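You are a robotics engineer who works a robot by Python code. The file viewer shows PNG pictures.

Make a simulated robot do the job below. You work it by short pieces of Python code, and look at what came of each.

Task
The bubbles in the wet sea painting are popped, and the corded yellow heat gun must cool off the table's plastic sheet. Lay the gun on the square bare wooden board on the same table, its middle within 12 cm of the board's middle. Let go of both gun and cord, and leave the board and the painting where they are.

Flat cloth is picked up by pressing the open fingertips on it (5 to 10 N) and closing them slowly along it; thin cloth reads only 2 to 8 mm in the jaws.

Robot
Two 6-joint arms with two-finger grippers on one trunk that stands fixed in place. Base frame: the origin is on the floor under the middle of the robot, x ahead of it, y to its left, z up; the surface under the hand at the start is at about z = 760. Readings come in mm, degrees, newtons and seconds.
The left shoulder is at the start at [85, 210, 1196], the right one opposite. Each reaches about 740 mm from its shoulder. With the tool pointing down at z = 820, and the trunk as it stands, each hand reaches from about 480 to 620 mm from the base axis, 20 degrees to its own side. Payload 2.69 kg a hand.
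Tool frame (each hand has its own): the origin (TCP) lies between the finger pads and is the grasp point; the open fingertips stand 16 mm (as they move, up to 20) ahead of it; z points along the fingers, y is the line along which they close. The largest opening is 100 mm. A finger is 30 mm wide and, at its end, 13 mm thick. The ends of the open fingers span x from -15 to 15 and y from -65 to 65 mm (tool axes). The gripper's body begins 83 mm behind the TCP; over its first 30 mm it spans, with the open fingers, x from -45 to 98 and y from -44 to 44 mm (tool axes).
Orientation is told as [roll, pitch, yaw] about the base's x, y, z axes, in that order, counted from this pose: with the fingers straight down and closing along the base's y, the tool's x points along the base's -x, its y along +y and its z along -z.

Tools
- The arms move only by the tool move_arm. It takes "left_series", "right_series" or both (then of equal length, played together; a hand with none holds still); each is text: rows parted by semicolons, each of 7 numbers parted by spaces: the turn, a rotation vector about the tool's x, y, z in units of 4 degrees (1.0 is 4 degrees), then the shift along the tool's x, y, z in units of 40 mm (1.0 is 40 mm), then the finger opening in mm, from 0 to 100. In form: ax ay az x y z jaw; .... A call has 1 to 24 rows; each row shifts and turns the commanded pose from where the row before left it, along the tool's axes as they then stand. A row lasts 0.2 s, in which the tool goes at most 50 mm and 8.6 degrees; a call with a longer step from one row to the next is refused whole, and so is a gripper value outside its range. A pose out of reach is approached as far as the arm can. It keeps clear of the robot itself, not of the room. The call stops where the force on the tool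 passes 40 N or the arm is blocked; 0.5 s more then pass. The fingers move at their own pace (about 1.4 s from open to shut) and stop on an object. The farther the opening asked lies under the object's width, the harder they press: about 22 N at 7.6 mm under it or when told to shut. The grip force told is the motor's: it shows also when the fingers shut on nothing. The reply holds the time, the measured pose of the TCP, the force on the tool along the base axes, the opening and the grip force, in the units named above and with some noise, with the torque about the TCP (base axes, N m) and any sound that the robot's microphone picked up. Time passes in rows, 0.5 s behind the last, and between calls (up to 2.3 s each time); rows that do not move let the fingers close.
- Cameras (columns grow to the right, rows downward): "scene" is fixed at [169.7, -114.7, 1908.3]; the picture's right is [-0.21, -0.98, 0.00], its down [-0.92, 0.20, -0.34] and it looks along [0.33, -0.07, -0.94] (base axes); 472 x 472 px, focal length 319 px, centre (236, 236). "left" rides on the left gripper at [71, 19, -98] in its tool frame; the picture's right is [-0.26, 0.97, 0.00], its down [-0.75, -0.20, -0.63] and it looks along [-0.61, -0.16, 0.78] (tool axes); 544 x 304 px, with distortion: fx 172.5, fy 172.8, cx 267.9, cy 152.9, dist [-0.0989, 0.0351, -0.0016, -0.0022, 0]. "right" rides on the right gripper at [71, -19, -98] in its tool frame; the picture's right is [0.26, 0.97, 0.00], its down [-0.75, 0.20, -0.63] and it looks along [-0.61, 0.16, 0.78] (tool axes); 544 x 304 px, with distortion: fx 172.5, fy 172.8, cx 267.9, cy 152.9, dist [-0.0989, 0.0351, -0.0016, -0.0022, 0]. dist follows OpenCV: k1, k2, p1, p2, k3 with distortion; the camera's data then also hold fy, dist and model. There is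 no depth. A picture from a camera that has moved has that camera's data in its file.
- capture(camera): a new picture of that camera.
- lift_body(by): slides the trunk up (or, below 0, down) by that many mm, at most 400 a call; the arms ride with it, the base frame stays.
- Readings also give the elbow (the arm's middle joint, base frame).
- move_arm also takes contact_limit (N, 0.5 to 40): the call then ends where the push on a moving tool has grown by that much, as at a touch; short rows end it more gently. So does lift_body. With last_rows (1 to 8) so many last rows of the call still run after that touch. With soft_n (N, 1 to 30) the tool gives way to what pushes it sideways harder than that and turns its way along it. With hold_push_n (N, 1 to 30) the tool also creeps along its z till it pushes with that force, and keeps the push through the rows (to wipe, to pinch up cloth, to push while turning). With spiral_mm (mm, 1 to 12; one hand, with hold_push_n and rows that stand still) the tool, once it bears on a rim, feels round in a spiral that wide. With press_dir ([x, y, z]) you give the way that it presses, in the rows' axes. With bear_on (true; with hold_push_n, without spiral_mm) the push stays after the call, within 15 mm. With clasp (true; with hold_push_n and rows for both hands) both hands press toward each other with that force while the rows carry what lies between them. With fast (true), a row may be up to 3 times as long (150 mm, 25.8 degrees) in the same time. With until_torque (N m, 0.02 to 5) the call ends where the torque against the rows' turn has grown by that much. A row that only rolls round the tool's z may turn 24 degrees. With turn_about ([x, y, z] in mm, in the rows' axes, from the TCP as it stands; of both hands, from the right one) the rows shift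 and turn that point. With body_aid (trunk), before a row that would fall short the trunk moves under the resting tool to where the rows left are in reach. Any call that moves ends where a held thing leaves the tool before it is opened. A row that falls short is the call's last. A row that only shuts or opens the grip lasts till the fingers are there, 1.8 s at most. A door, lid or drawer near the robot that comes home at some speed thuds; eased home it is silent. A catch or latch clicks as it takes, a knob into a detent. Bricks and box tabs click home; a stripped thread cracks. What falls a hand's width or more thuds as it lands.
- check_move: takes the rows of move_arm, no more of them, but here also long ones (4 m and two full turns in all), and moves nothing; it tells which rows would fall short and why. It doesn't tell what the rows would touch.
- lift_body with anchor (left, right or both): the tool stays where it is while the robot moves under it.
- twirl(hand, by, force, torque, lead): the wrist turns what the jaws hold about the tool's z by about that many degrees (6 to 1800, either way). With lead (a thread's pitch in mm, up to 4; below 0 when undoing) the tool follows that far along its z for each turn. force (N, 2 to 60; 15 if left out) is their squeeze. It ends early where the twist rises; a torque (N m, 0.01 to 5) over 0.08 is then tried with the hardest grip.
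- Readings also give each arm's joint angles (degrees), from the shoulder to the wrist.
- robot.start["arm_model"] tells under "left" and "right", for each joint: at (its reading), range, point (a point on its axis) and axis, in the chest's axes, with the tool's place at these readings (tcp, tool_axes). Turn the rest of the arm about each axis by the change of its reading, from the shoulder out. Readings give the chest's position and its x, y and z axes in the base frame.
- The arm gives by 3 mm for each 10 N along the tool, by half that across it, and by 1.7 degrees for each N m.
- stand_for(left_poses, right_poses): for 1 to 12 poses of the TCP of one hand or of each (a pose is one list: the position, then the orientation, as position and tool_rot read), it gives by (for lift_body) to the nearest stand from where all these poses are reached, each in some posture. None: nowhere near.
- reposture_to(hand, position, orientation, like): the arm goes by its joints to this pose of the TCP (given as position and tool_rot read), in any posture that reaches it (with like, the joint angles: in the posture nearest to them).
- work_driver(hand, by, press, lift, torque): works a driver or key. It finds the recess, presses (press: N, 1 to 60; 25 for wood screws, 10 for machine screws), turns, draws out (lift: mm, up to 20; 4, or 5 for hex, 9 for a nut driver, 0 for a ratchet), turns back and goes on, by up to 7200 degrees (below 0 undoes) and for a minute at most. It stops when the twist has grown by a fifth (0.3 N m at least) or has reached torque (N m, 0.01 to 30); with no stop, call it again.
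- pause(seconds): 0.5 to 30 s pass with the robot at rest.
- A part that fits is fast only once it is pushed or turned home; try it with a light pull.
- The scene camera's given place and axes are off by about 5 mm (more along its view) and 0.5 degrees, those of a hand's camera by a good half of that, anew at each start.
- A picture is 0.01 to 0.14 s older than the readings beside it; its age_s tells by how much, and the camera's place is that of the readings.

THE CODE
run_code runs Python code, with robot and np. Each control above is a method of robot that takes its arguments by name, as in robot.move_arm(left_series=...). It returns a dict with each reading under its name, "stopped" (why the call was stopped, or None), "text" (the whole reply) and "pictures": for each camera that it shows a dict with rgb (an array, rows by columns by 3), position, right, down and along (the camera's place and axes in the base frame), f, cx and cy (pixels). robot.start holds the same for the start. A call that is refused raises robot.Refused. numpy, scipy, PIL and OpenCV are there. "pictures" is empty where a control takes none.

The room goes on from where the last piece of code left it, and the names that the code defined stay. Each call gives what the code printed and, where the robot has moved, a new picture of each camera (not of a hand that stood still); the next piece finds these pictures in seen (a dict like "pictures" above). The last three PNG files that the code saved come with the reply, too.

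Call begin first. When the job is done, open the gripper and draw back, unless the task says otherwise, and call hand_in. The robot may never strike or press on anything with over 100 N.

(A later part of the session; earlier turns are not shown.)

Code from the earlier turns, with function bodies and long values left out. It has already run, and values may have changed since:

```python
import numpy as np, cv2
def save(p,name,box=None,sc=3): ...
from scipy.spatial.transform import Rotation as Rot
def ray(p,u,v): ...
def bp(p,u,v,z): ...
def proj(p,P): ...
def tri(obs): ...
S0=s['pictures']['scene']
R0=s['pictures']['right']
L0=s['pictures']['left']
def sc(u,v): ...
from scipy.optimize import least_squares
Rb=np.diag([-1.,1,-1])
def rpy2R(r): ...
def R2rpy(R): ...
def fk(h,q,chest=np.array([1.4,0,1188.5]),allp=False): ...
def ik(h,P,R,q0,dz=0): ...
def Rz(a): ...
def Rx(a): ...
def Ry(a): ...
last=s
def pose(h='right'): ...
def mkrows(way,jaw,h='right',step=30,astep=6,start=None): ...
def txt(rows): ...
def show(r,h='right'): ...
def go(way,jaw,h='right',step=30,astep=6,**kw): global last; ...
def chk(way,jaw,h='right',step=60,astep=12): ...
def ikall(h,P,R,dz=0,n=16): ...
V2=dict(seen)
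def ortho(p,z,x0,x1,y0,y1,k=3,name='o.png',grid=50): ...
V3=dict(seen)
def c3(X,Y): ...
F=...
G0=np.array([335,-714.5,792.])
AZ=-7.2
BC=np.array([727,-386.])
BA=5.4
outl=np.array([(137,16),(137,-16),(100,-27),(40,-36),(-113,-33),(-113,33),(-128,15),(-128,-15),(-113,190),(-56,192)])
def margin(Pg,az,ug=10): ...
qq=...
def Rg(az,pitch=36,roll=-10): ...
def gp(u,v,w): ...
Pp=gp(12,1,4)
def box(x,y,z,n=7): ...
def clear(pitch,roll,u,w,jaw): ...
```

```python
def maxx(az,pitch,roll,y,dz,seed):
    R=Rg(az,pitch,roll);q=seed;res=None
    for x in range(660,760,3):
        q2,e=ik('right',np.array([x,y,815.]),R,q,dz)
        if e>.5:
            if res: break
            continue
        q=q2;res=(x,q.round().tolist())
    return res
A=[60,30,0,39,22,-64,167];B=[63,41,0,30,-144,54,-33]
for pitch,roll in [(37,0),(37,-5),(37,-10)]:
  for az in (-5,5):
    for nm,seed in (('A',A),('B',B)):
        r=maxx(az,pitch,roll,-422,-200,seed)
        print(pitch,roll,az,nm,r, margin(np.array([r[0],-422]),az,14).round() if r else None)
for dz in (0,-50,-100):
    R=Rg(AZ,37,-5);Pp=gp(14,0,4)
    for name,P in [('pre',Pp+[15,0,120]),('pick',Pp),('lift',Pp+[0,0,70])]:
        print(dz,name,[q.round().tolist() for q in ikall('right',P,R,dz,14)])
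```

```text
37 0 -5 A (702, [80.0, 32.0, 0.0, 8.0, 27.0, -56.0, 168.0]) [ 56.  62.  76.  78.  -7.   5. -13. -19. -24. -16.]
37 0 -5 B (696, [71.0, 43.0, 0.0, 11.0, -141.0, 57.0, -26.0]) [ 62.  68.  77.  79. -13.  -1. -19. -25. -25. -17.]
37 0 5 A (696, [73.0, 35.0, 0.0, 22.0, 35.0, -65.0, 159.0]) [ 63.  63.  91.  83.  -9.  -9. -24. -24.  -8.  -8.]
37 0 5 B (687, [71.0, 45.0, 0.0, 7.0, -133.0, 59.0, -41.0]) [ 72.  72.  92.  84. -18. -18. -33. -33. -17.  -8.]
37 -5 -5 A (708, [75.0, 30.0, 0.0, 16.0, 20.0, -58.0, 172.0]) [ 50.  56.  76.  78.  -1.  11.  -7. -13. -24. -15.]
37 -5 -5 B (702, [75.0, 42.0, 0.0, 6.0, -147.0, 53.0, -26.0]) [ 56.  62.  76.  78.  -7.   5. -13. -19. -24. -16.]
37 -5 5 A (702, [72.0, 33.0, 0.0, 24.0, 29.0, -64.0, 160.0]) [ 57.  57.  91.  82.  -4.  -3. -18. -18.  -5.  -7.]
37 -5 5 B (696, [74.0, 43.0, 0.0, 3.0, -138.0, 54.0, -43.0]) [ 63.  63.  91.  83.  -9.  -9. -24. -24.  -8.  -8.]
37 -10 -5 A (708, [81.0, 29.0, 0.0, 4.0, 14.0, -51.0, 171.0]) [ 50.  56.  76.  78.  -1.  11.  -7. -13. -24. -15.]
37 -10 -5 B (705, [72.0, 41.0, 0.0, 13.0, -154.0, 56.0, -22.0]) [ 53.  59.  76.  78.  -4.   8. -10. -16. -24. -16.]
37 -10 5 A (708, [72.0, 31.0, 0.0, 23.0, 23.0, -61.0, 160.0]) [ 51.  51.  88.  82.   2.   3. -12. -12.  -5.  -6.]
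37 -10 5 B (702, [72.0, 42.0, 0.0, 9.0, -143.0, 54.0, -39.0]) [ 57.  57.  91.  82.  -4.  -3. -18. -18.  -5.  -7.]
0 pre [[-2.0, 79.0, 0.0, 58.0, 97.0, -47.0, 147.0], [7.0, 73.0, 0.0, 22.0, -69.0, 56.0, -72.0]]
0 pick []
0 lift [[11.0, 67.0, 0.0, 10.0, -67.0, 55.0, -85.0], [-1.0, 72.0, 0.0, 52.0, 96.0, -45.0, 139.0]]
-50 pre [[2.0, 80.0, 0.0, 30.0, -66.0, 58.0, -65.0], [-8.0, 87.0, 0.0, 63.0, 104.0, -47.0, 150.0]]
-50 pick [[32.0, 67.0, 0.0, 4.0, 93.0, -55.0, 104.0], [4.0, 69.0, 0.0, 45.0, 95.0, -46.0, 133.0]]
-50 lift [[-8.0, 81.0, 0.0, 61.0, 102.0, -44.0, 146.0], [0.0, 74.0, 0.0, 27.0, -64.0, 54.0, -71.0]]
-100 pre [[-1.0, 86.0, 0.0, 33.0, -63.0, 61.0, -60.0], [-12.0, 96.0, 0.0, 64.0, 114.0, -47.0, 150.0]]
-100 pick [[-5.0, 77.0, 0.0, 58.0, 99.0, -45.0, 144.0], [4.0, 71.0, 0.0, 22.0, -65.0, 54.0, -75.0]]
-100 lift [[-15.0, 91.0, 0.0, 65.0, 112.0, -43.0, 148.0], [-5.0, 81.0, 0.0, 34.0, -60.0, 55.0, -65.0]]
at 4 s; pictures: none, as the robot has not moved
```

```python
print('post foot',bp(L0,287,66,0),bp(S0,127,277,0))
for uv in [(310,140),(330,200),(335,240),(450,126),(540,112)]:
    d=ray(L0,*uv);print(uv,L0['position']+d*(725-L0['position'][0])/d[0])
PITCH,ROLL=38,-7
RG=Rg(AZ,PITCH,ROLL);Pp=gp(15,0.5,5);print(Pp,clear(PITCH,ROLL,15,5,88))
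P,R=pose()
Rf=R@Rz(90);Rf2=R@Rz(179)
way=[(P,Rf),(P,Rf2),(Pp+[15,0,135],RG)]
chk(way,100,astep=15)
q=last['right_joint angles']
P1,R1=P,Rf2;q=np.array(q)+[0,0,0,0,0,0,179]
for t in np.linspace(0,1,6):
    Rt=R1@Rot.from_rotvec(Rot.from_matrix(R1.T@RG).as_rotvec()*t).as_matrix()
    q,e=ik('right',P1+(Pp+[15,0,135]-P1)*t,Rt,q);print(q.round(),round(e,1))
```

```text
post foot [711.3 452.9   0. ] [719.1 445.7   0. ]
(310, 140) [725.  439.7 739.3]
(330, 200) [725.  440.5 918.6]
(335, 240) [725.  430.3 986. ]
(450, 126) [725.  730.8 794.5]
(540, 112) [725.  850.7 804.8]
[ 349.9 -715.9  797. ] {'f+': {'table': 23, 'barrel': 9, 'fillet': 73, 'handle': 88, 'sw': 106}, 'body': {'table': 73, 'barrel': 7, 'fillet': 21, 'handle': 21, 'sw': 46}, 'f-': {'table': 11, 'barrel': 7, 'fillet': 4, 'handle': 12, 'sw': 6}}
every row is in reach
[  13.   78.    0.   56.   68. -102.  148.] 0.0
[  7.  81.   0.  59.  77. -91. 152.] 0.0
[  1.  84.   0.  62.  85. -78. 154.] 0.0
[ -4.  85.   0.  64.  90. -65. 154.] 0.0
[ -7.  84.   0.  65.  94. -53. 153.] 0.0
[ -7.  82.   0.  64.  97. -43. 150.] 0.0
at 4 s; pictures: scene
```

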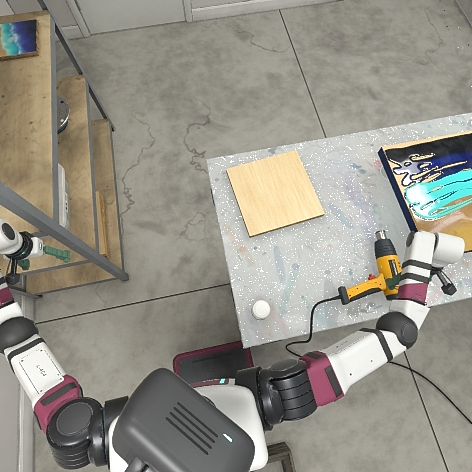

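```python
go(way[:2],100,astep=12)
go(way[2:],100,astep=5)
V4=robot.capture(camera='right')['pictures']
save(V4['right'],'b.png',None,2)
```

```text
stopped None | position=[263.0, -680.5, 947.5] tool_rot=[-0.2, -10.0, -179.2] force=[-0.3, 0.4, 0.1] wrist_torque=[0.03, -0.01, 0.03] gripper_width=99.8 grasp_force=0.1 joint angles=[15.6, 76.5, 0.0, 52.9, 65.6, -102.8, 146.9] elbow=[141.2, -489.1, 1132.8] chest [1.2, -0.2, 1188.5]
stopped None | position=[363.7, -714.7, 930.9] tool_rot=[9.0, 37.5, 178.4] force=[0.1, -0.4, 0.0] wrist_torque=[-0.02, 0.0, -0.01] gripper_width=99.8 grasp_force=0.2 joint angles=[-7.3, 81.6, 0.0, 63.9, 96.9, -42.9, 150.5] elbow=[79.0, -497.4, 1145.1] chest [1.5, -0.4, 1188.5]
at 10 s; pictures: scene, right, b.png
```

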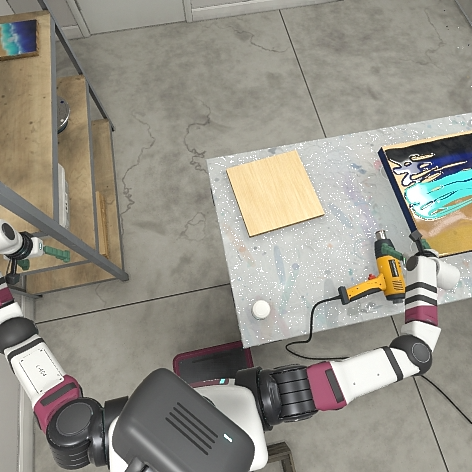

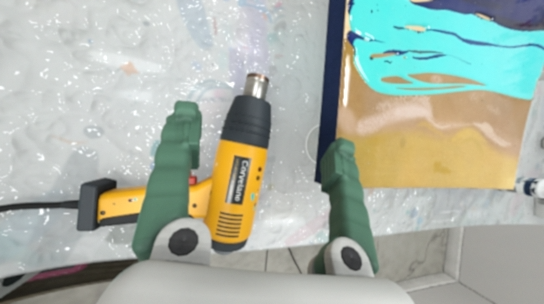

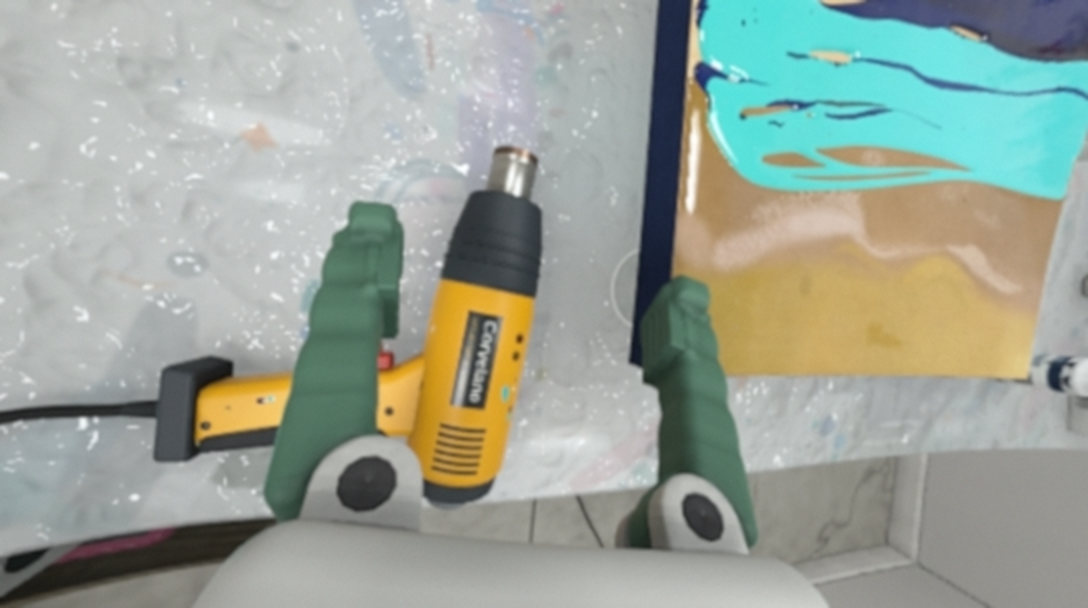

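```python
V4=dict(seen)
def c2(X,Y): return ((X+.5)/2-.5,(Y+.5)/2-.5)
F4=dict(screw1=(389,411),screw2=(205,426),l1=(484,409),l2=(451,405),l3=(470,311),l4=(501,316),d1=(516,356),d2=(520,339),orange=(260,137),olive=(541,375))
for k,c in F4.items():
    a,b=F[k];print(k,tri([(V2['right'],*c3(*a)),(V3['right'],*c3(*b)),(V4['right'],*c2(*c))]))
print('paint corner',tri([(V4['right'],*c2(630,362)),(V3['right'],*c3(166,378))]))
ortho(V4['right'],792,170,510,-860,-480,3,'o.png')
```

```text
screw1 (array([ 279.4, -656.1,  813.5]), [[-0.5, -1.5], [0.3, 0.5], [-0.2, -0.6]])
screw2 (array([ 265.4, -547.2,  804.5]), [[-0.5, -1.5], [0.3, 0.5], [-0.7, -0.7]])
l1 (array([ 289.5, -714.8,  837.3]), [[-1.0, -1.8], [0.5, 0.6], [-0.2, -0.7]])
l2 (array([ 291.4, -694.4,  835.5]), [[-0.9, -1.6], [0.4, 0.5], [-0.3, -0.7]])
l3 (array([ 350.1, -702.4,  835.4]), [[-0.7, -1.4], [0.7, 0.6], [0.3, -0.8]])
l4 (array([ 348.6, -721.5,  837.3]), [[-0.5, -1.9], [0.6, 0.9], [0.3, -0.8]])
d1 (array([ 322.3, -734.8,  829.4]), [[-0.8, -1.7], [0.7, 0.7], [0.2, -0.7]])
d2 (array([ 333.7, -736.1,  830.2]), [[-0.8, -1.6], [0.5, 0.6], [-0.0, -0.7]])
orange (array([ 458.1, -549.8,  765. ]), [[-0.4, -0.9], [0.3, 0.3], [-0.6, -0.9]])
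olive (array([ 294.2, -774.8,  765.4]), [[-0.6, -2.1], [0.8, 0.9], [0.5, -0.6]])
paint corner (array([ 320.3, -818. ,  833.8]), [[0.1, -0.0], [0.1, -0.0]])
at 10 s; pictures: o.png
```

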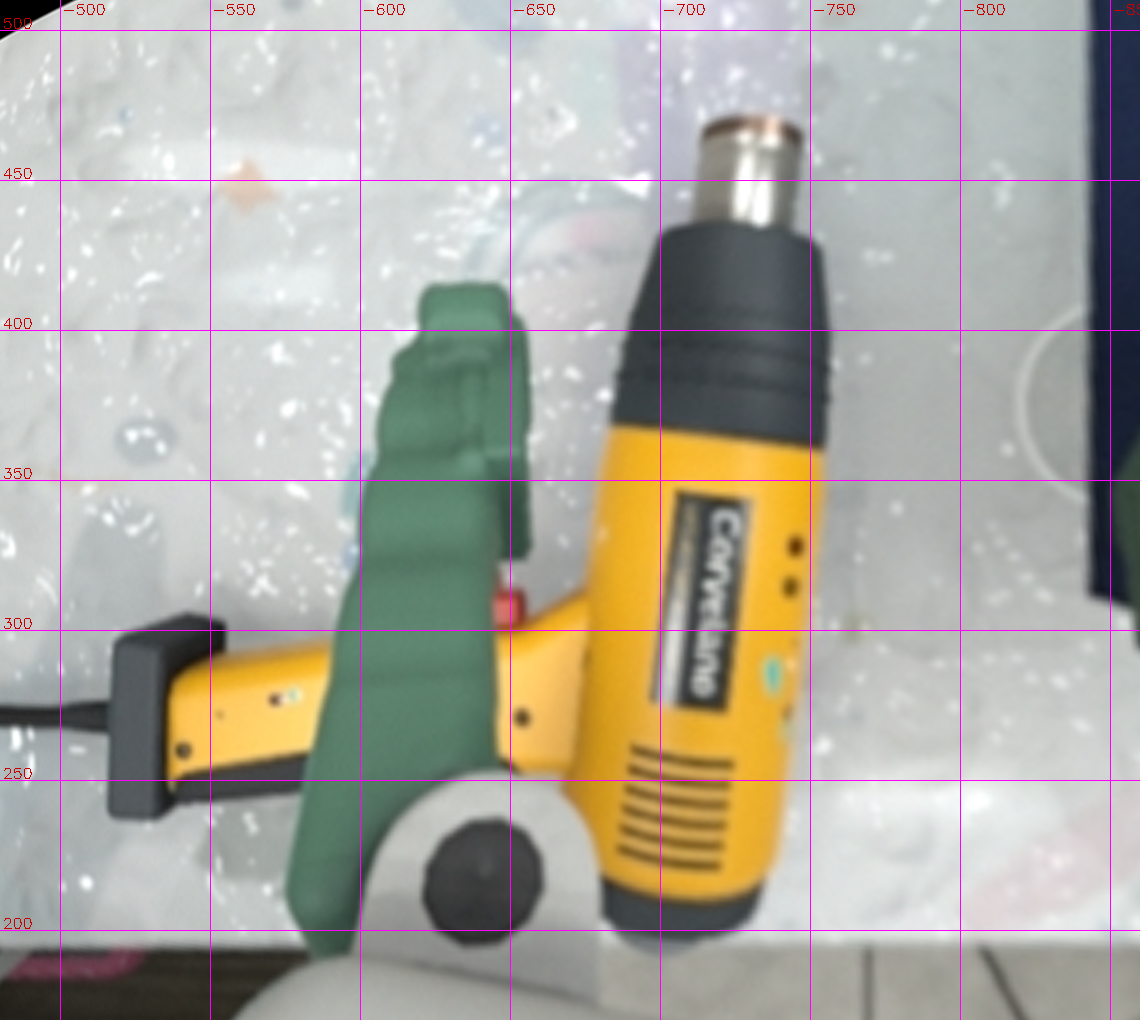

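```python
last=robot.lift_body(by=-55);show(last);show(last,'left')
V5=robot.capture(camera='right')['pictures']
save(V5['right'],'b.png',(100,40,400,280),4)
save(V4['right'],'a.png',(100,40,400,280),4)
```

```text
stopped None | position=[364.8, -716.5, 876.3] tool_rot=[9.1, 37.6, 178.5] force=[-0.1, 0.0, 0.0] wrist_torque=[-0.02, 0.0, 0.01] gripper_width=99.8 grasp_force=0.0 joint angles=[-7.2, 81.7, 0.0, 63.8, 96.9, -43.0, 150.5] elbow=[77.2, -497.6, 1090.5] chest [-0.0, -0.4, 1132.9]
stopped None | position=[532.7, 382.6, 939.5] tool_rot=[0.0, -0.1, 0.0] force=[-0.5, -0.3, -0.4] wrist_torque=[0.02, -0.01, 0.01] gripper_width=99.9 grasp_force=0.0 joint angles=[54.5, 46.4, 0.0, 53.6, -144.3, 115.1, 169.1] elbow=[305.2, 380.9, 1067.6] chest [-0.0, -0.4, 1132.9]
at 12 s; pictures: scene, right, left, b.png, a.png
```

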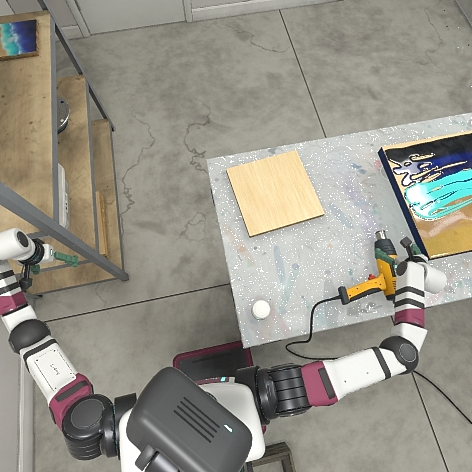

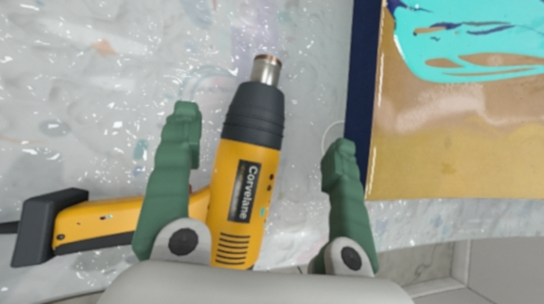

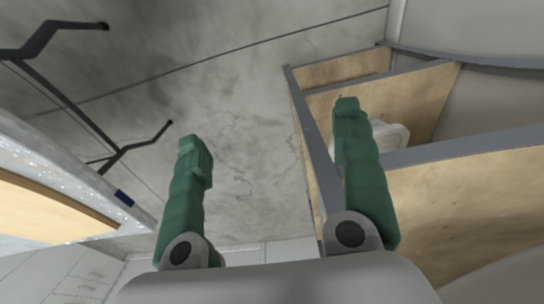

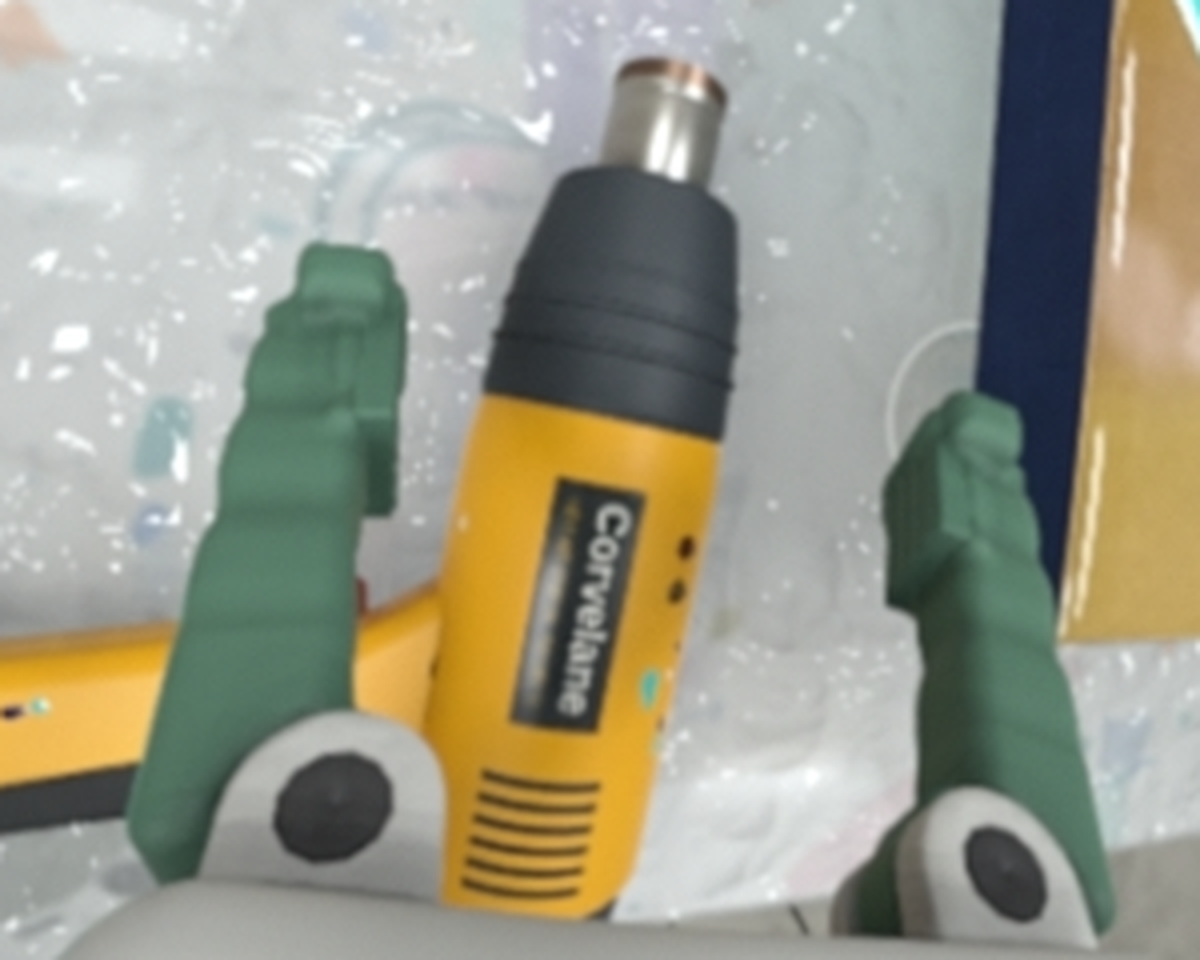

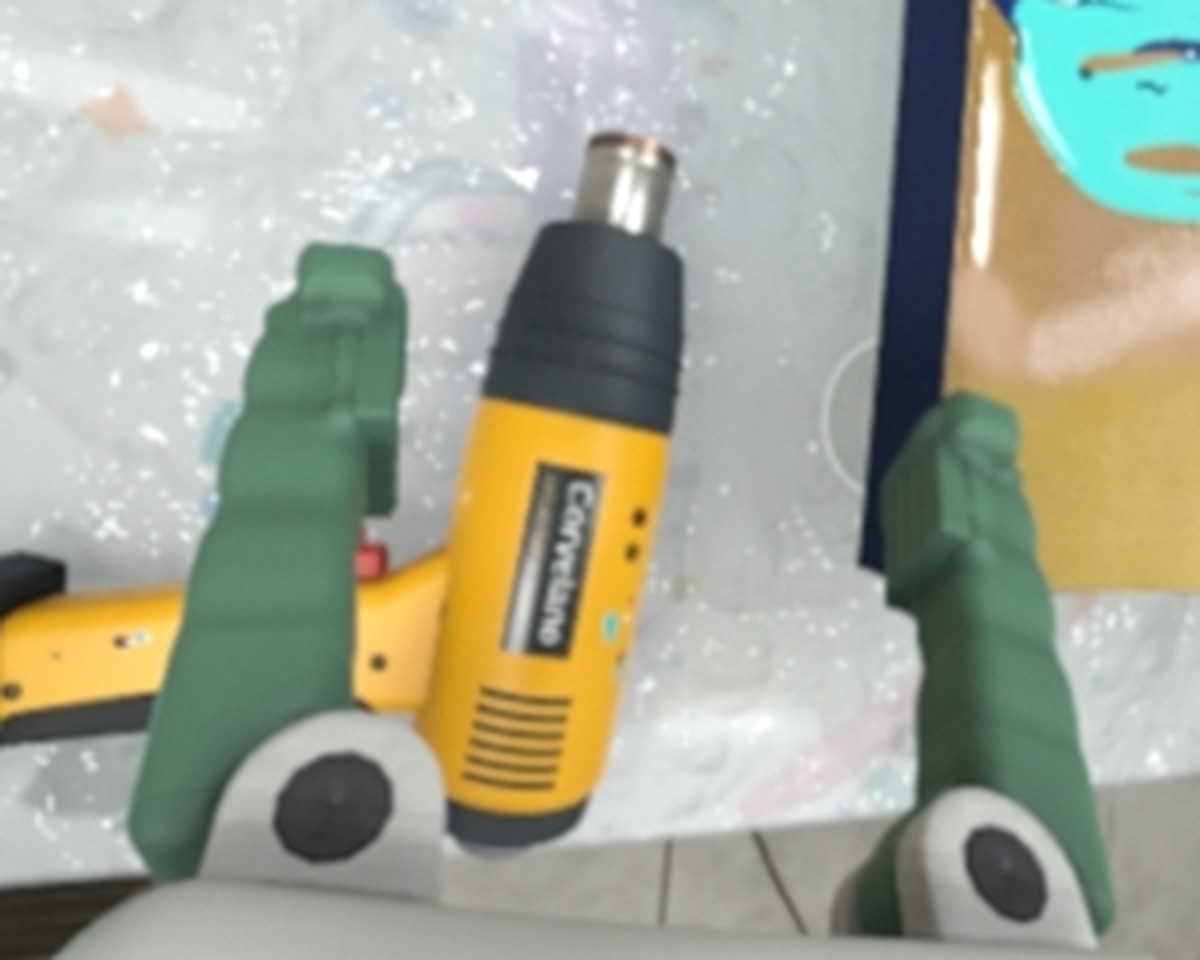

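```python
V5=dict(seen)
def c4(X,Y): return (100+(X+.5)/4-.5,40+(Y+.5)/4-.5)
O={k:[(V2['right'],*c3(*a)),(V3['right'],*c3(*b))] for k,(a,b) in F.items() if k not in('relief',)}
for k,c in dict(screw1=(378,662),screw2=(11,691),l1=(568,659),l2=(501,650),l3=(539,462),l4=(603,474),d1=(631,552),d2=(639,517),orange=(120,114),olive=(683,588)).items(): O[k].append((V4['right'],*c4(*c)))
for k,c in dict(l1=(596,733),l2=(510,721),l3=(559,477),l4=(646,493),d1=(677,592),d2=(686,548),teal=(163,437),olive=(724,621),orange=(20,32)).items(): O[k].append((V5['right'],*c4(*c)))
O['teal'].append((R0,*c2(319,101)))
keys=list(O)
def adj(p,x):
    M=np.array([p['right'],p['down'],p['along']]).T;M2=M@Rot.from_rotvec(np.radians(x[:3])).as_matrix()
    q=dict(p);q['right'],q['down'],q['along']=M2.T;q['position']=p['position']+M@x[3:6];return q
def res(x):
    r=list(x[:3]/.3)+list(x[3:6]/3)
    for i,k in enumerate(keys):
        for p,u,v in O[k]: r+=list((proj(adj(p,x),x[6+3*i:9+3*i])-[u,v])/.5)
    return np.array(r)
x0=np.r_[np.zeros(6),np.concatenate([tri(O[k])[0] for k in keys])]
sol=least_squares(res,x0);CX=sol.x[:6];print(np.round(CX,2).tolist(),np.sqrt(np.mean(sol.fun**2)))
for i,k in enumerate(keys): print(k,sol.x[6+3*i:9+3*i])
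p5=adj(V5['right'],CX)
ortho(p5,797,200,500,-830,-560,4,'o.png',grid=20)
```

```text
[0.18, 0.18, 0.11, 0.28, -0.8, -3.66] 0.49640127788360017
screw1 [ 277.5 -655.3  808.4]
screw2 [ 263.2 -542.4  797.8]
l1 [ 288.  -715.9  833.1]
l2 [ 290.1 -694.9  830.1]
l3 [ 350.8 -702.9  829.9]
l4 [ 348.7 -723.1  833.3]
d1 [ 322.  -736.6  824.3]
d2 [ 333.9 -738.   824.6]
sw [ 320.6 -640.8  793.4]
teal [ 348.7 -589.7  758.7]
orange [ 464.1 -544.1  754.3]
olive [ 293.5 -779.1  754.9]
at 12 s; pictures: o.png
```

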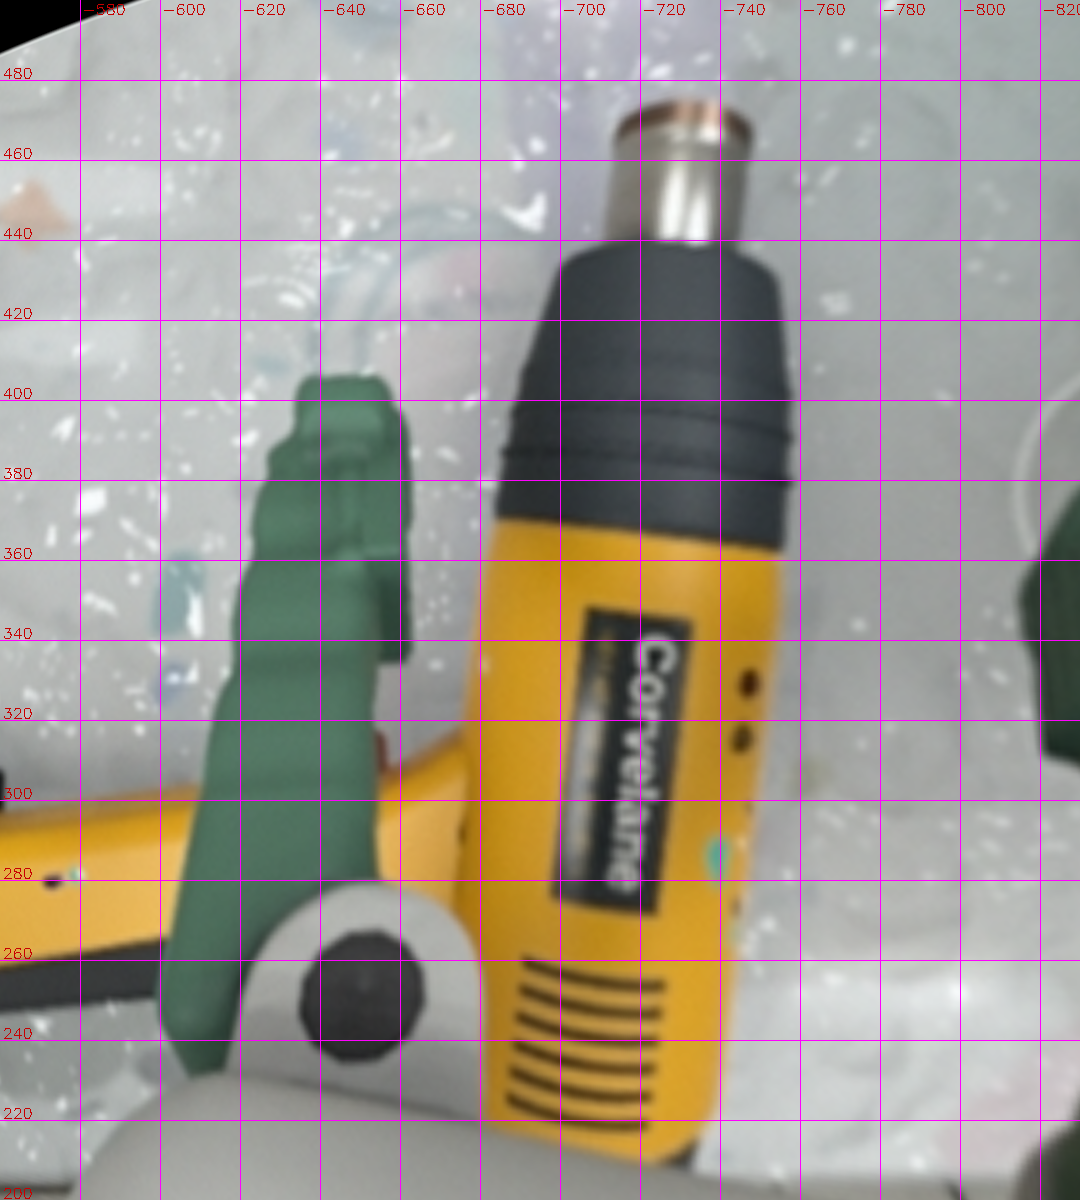

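```python
Pp=np.array([347.5,-716.7,800.]);U=Rz(AZ)@[1,0,0]
way=[(Pp+U*14+[0,0,35],RG),(Pp+U*8,RG)]
r=chk(way+[(Pp,RG)],92,step=20)
if 'every row' in r['text']:
    go(way[:1],92,step=15,contact_limit=6)
    if not last['stopped']: go(way[1:],92,step=10,contact_limit=6)
p=robot.capture(camera='right')['pictures']['right'];save(p,'b.png',None,2)
```

```text
every row is in reach
stopped None | position=[361.3, -717.3, 832.3] tool_rot=[9.0, 37.6, 178.5] force=[0.2, 0.8, -0.6] wrist_torque=[0.02, -0.03, 0.03] gripper_width=92.2 grasp_force=0.0 joint angles=[-1.7, 74.3, 0.0, 56.6, 92.9, -43.8, 143.9] elbow=[91.1, -491.6, 1056.7] chest [0.3, -0.6, 1132.9]
stopped None | position=[355.8, -719.1, 803.1] tool_rot=[9.0, 37.6, 178.5] force=[-0.5, 0.5, 0.5] wrist_torque=[0.02, 0.02, 0.01] gripper_width=92.2 grasp_force=0.1 joint angles=[1.5, 70.1, 0.0, 50.2, 92.7, -43.6, 137.3] elbow=[102.9, -480.3, 1035.0] chest [0.2, -0.5, 1132.9]
at 16 s; pictures: scene, right, b.png
```

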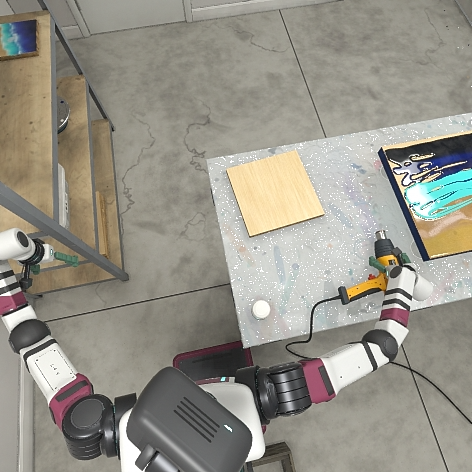

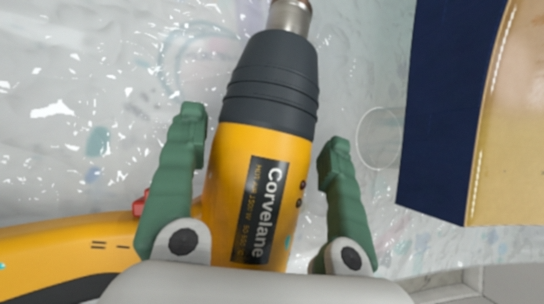

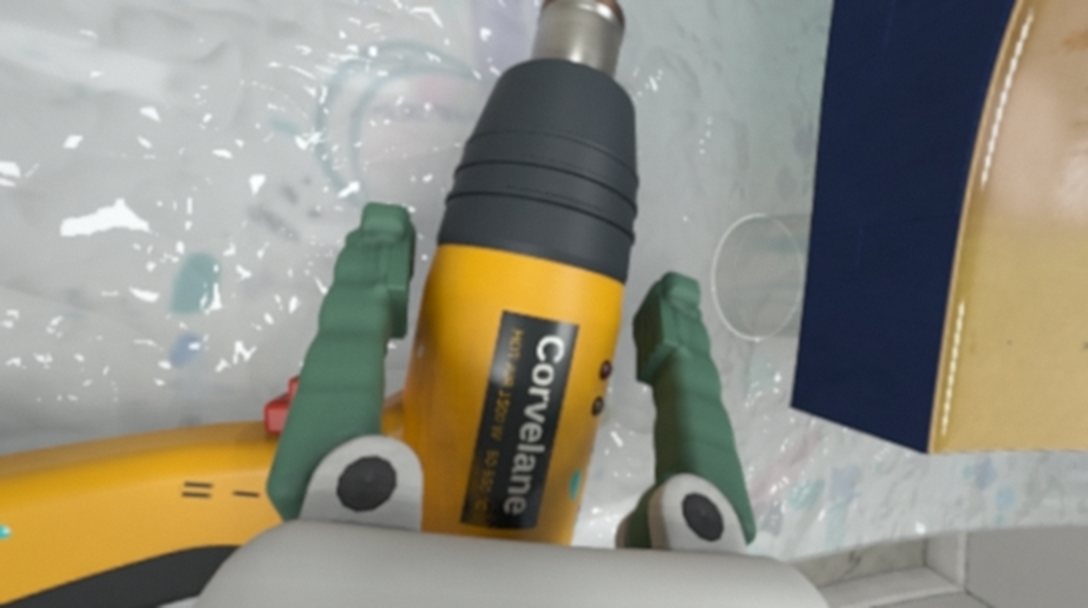

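```python
def hold(jaw,n=1,h='right',**kw):
    global last
    last=robot.move_arm(**{h+'_series':txt([[0]*6+[jaw]]*n)},**kw);show(last,h);return last
hold(84)
go([(Pp,RG)],84,step=4,contact_limit=4)
V6=robot.capture(camera='right')['pictures'];save(V6['right'],'a.png',None,2)
```

```text
stopped None | position=[355.9, -719.1, 802.9] tool_rot=[9.0, 37.7, 178.0] force=[-0.1, 0.3, 1.1] wrist_torque=[0.0, 0.0, -0.04] gripper_width=84.0 grasp_force=0.1 joint angles=[1.1, 70.0, 0.0, 50.9, 92.0, -43.2, 138.7] elbow=[101.2, -481.1, 1035.9] chest [0.3, -0.5, 1132.9]
stopped None | position=[346.1, -716.9, 799.6] tool_rot=[8.5, 37.7, 178.2] force=[-0.6, 0.1, -0.2] wrist_torque=[0.01, -0.01, -0.01] gripper_width=84.0 grasp_force=0.0 joint angles=[-1.6, 70.7, 0.0, 52.3, 95.1, -42.3, 137.5] elbow=[89.7, -483.8, 1038.0] chest [0.1, -0.5, 1132.9]
at 17 s; pictures: scene, right, a.png
```

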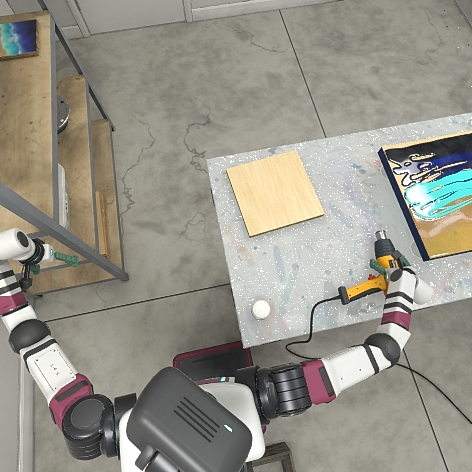

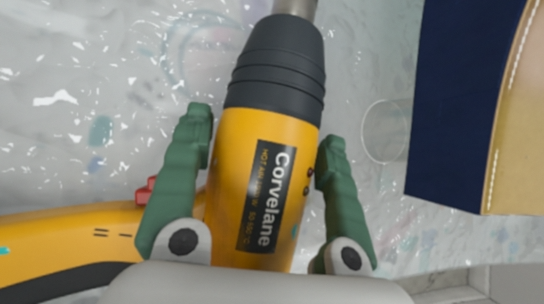

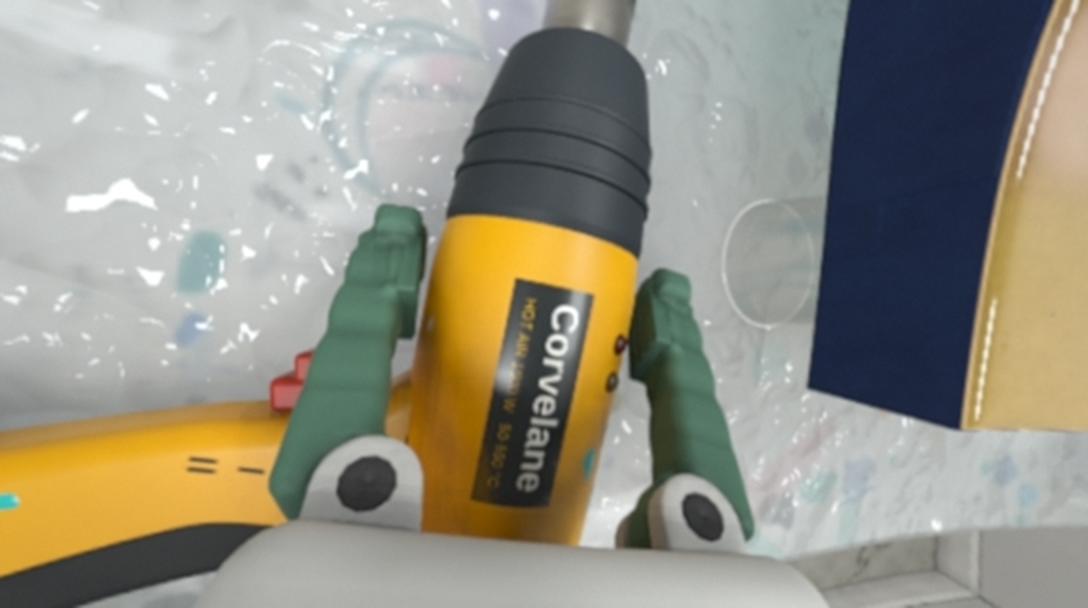

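```python
hold(70);hold(0);hold(0,3)
Pgrasp,Rgrasp=pose()
V7=robot.capture(camera='right')['pictures'];save(V7['right'],'a.png',None,2)
go([(Pgrasp+[0,0,25],Rgrasp)],0,step=5)
last=robot.pause(seconds=1);show(last)
V8=robot.capture(camera='right')['pictures'];save(V8['right'],'b.png',None,2)
```

```text
stopped None | position=[346.2, -717.1, 799.5] tool_rot=[8.5, 37.7, 178.2] force=[0.4, 1.4, 0.1] wrist_torque=[-0.14, -0.01, -0.02] gripper_width=77.2 grasp_force=21.2 joint angles=[-2.1, 70.9, 0.0, 52.9, 95.2, -42.0, 137.9] elbow=[89.8, -481.4, 1040.2] chest [-0.3, -0.9, 1132.5]
stopped None | position=[346.1, -717.2, 799.5] tool_rot=[8.5, 37.7, 178.2] force=[0.6, 0.8, 0.1] wrist_torque=[-0.07, -0.03, -0.02] gripper_width=77.2 grasp_force=20.8 joint angles=[-2.1, 70.9, 0.0, 52.9, 95.2, -42.0, 137.9] elbow=[89.8, -481.4, 1040.2] chest [-0.4, -0.9, 1132.5]
stopped None | position=[346.0, -717.3, 799.5] tool_rot=[8.5, 37.7, 178.2] force=[-0.3, 1.0, -0.2] wrist_torque=[-0.04, -0.03, -0.04] gripper_width=77.2 grasp_force=20.9 joint angles=[-2.1, 70.9, 0.0, 52.9, 95.2, -42.0, 137.9] elbow=[89.8, -481.4, 1040.2] chest [-0.4, -1.0, 1132.5]
stopped None | position=[346.8, -716.3, 825.2] tool_rot=[8.6, 37.9, 178.4] force=[0.0, 0.4, -6.6] wrist_torque=[-0.16, -0.17, 0.09] gripper_width=77.2 grasp_force=20.0 joint angles=[-6.5, 75.2, 0.0, 58.7, 97.3, -40.8, 142.5] elbow=[75.9, -491.9, 1057.0] chest [-0.4, -1.4, 1132.5]
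stopped None | position=[346.8, -716.3, 825.3] tool_rot=[8.6, 37.9, 178.4] force=[-0.8, -0.2, -6.0] wrist_torque=[-0.12, -0.17, 0.09] gripper_width=77.2 grasp_force=19.6 joint angles=[-6.5, 75.2, 0.0, 58.7, 97.3, -40.8, 142.5] elbow=[75.9, -491.9, 1057.0] chest [-0.3, -1.4, 1132.5]
at 24 s; pictures: scene, right, a.png, b.png
```

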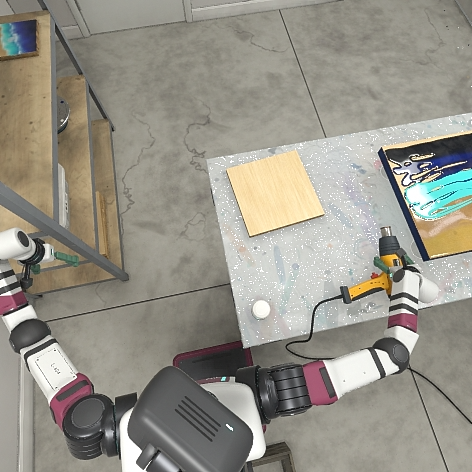

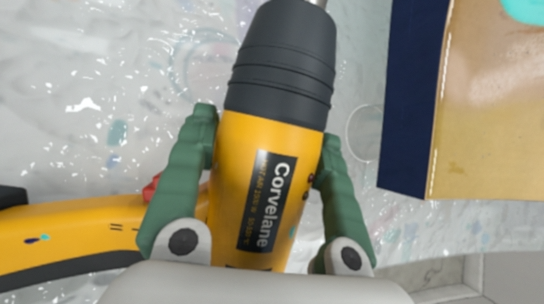

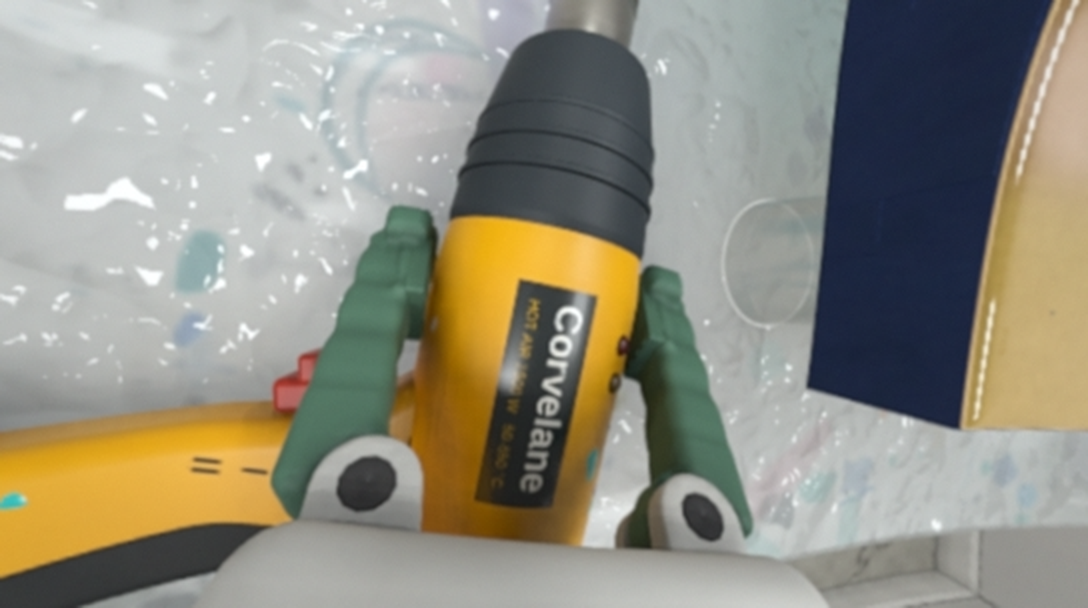

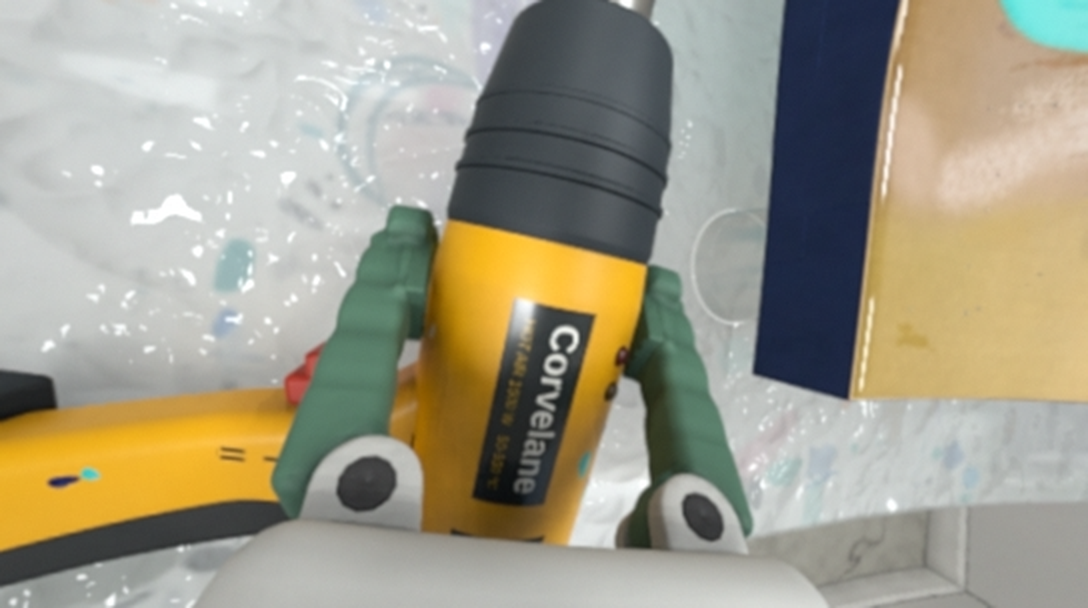

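```python
V8=dict(seen)
L7=dict(l3=(519,279),l4=(597,296),l1=(552,507),l2=(475,499),d2=(623,346),d1=(615,383),II=(205,465),cy=(10,501))
L6=dict(l3=(516,279),l4=(594,295),l1=(549,507),l2=(472,499),d2=(621,344),d1=(612,381),II=(201,465),cy=(6,500))
L8=dict(l3=(514,297),l4=(595,315),l1=(537,506),l2=(472,498),d2=(622,356),d1=(611,391),II=(231,454),cy=(89,475))
O['II']=[(V2['right'],*c3(523,156)),(V3['right'],*c3(588,391))]
O['cy']=[(V2['right'],*c3(605,165)),(V3['right'],*c3(654,394)),(V4['right'],*c4(141,638)),(V5['right'],*c4(40,706))]
for k in L6: O[k].append((V6['right'],*c2(*L6[k])))
O['teal'].append((V6['right'],*c2(201,262)))
keys=list(O)
x0=np.r_[np.zeros(6),np.concatenate([tri(O[k])[0] for k in keys])]
sol=least_squares(res,x0);CX=sol.x[:6];print(np.round(CX,2).tolist(),np.sqrt(np.mean(sol.fun**2)))
X={k:sol.x[6+3*i:9+3*i] for i,k in enumerate(keys)}
for k in X: print(k,X[k])
def fitg(p,L,c=G0):
    p=adj(p,CX)
    f=lambda x: np.concatenate([proj(p,Rot.from_rotvec(np.radians(x[:3])).apply(X[k]-c)+c+x[3:])-c2(*L[k]) for k in L])
    r=least_squares(f,np.zeros(6));return r.x,np.abs(r.fun).max()
c=np.array([346,-717,795.5])
print(fitg(V7['right'],L7,c));print(fitg(V8['right'],L8,c))
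ortho(adj(V6['right'],CX),795.5,280,440,-790,-620,6,'o.png',grid=10)
```

```text
[-0.34, 0.25, -0.09, 0.35, -2.47, -6.14] 0.7867944197066817
screw1 [ 276.9 -655.3  811.5]
screw2 [ 262.4 -543.   801.4]
l1 [ 287.4 -715.8  836.5]
l2 [ 289.5 -694.7  833.2]
l3 [ 350.3 -702.5  831.5]
l4 [ 348.  -723.   836.3]
d1 [ 321.5 -736.4  827.3]
d2 [ 333.5 -737.9  827.8]
sw [ 319.8 -640.9  797. ]
teal [ 348.  -589.4  761.3]
orange [ 462.  -545.5  759.1]
olive [ 293.4 -778.1  759.5]
II [ 288.3 -618.3  808.2]
cy [ 282.1 -580.8  804.4]
(array([ 0.1, -0.1, -0.1, -0.5, -1.2,  0.2]), np.float64(0.8189555448731198))
(array([ -2.4, -11.2,   1.9,   1.8,  -0.2,  29.7]), np.float64(2.351609692490058))
at 24 s; pictures: o.png
```

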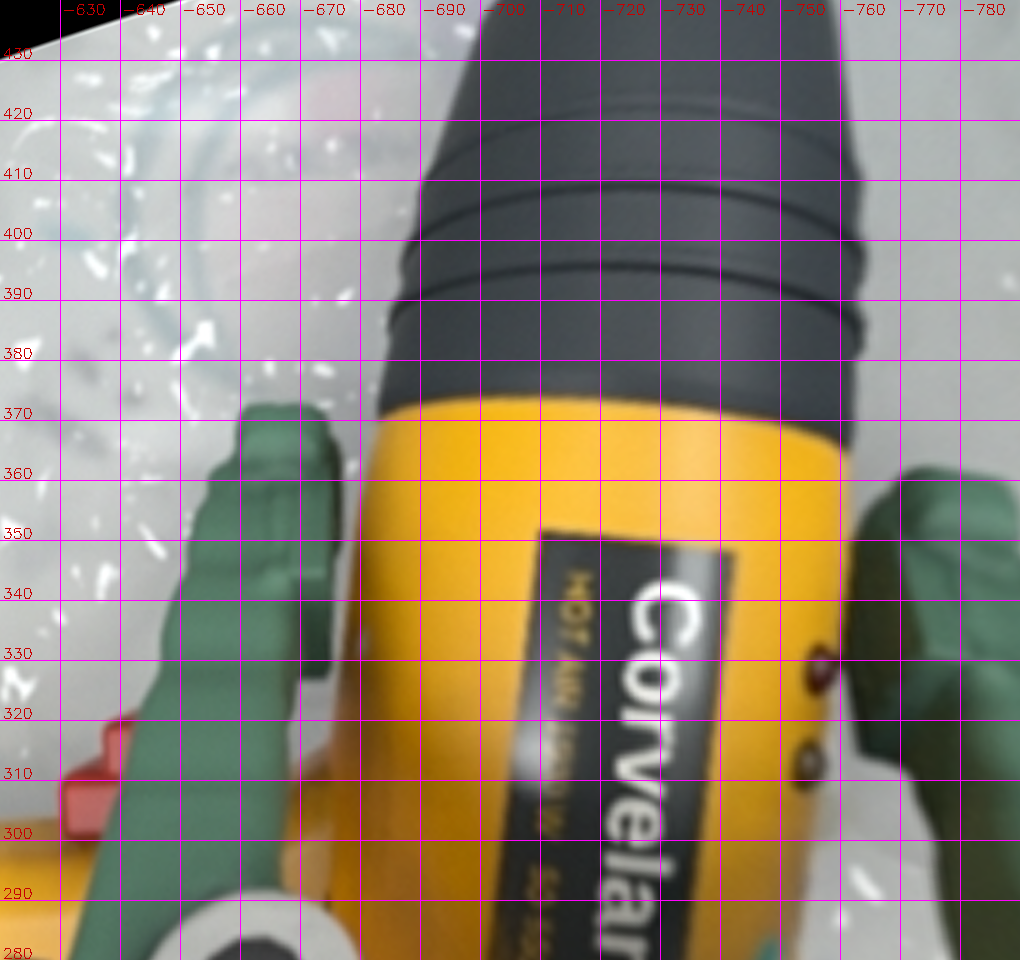

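```python
go([(Pgrasp+[0,0,10],Rgrasp)],0,step=4)
last=robot.pause(seconds=1);show(last)
go([(Pgrasp+[0,0,0.5],Rgrasp)],0,step=3,contact_limit=10)
last=robot.pause(seconds=1);show(last)
V9=robot.capture(camera='right')['pictures'];save(V9['right'],'b.png',None,2)
```

```text
stopped None | position=[343.6, -715.0, 808.8] tool_rot=[7.9, 37.6, 177.3] force=[0.8, 0.0, -4.0] wrist_torque=[0.1, -0.07, -0.06] gripper_width=76.7 grasp_force=20.1 joint angles=[-4.9, 72.9, 0.0, 56.5, 95.6, -41.3, 141.7] elbow=[84.4, -489.7, 1046.6] chest [-0.2, -1.4, 1132.5]
stopped None | position=[343.3, -714.9, 809.0] tool_rot=[8.0, 37.6, 177.4] force=[-0.2, 0.3, -4.7] wrist_torque=[0.12, -0.1, -0.08] gripper_width=76.7 grasp_force=19.5 joint angles=[-5.0, 72.9, 0.0, 56.7, 95.6, -41.1, 141.8] elbow=[84.4, -489.7, 1046.6] chest [-0.3, -1.2, 1132.5]
stopped None | position=[346.5, -718.6, 800.3] tool_rot=[7.7, 37.4, 178.0] force=[0.1, -1.8, -2.5] wrist_torque=[0.38, -0.02, 0.04] gripper_width=76.7 grasp_force=19.7 joint angles=[-0.1, 70.9, 0.0, 50.1, 96.0, -44.0, 135.7] elbow=[97.6, -484.2, 1038.4] chest [-0.6, -1.2, 1132.5]
stopped None | position=[346.5, -718.3, 799.9] tool_rot=[7.8, 37.4, 177.9] force=[-0.2, 0.9, -4.0] wrist_torque=[0.23, -0.1, 0.04] gripper_width=76.7 grasp_force=19.3 joint angles=[-0.2, 70.8, 0.0, 50.3, 95.9, -43.8, 135.9] elbow=[97.6, -484.2, 1038.4] chest [-0.6, -1.0, 1132.5]
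at 28 s; pictures: scene, right, b.png
```

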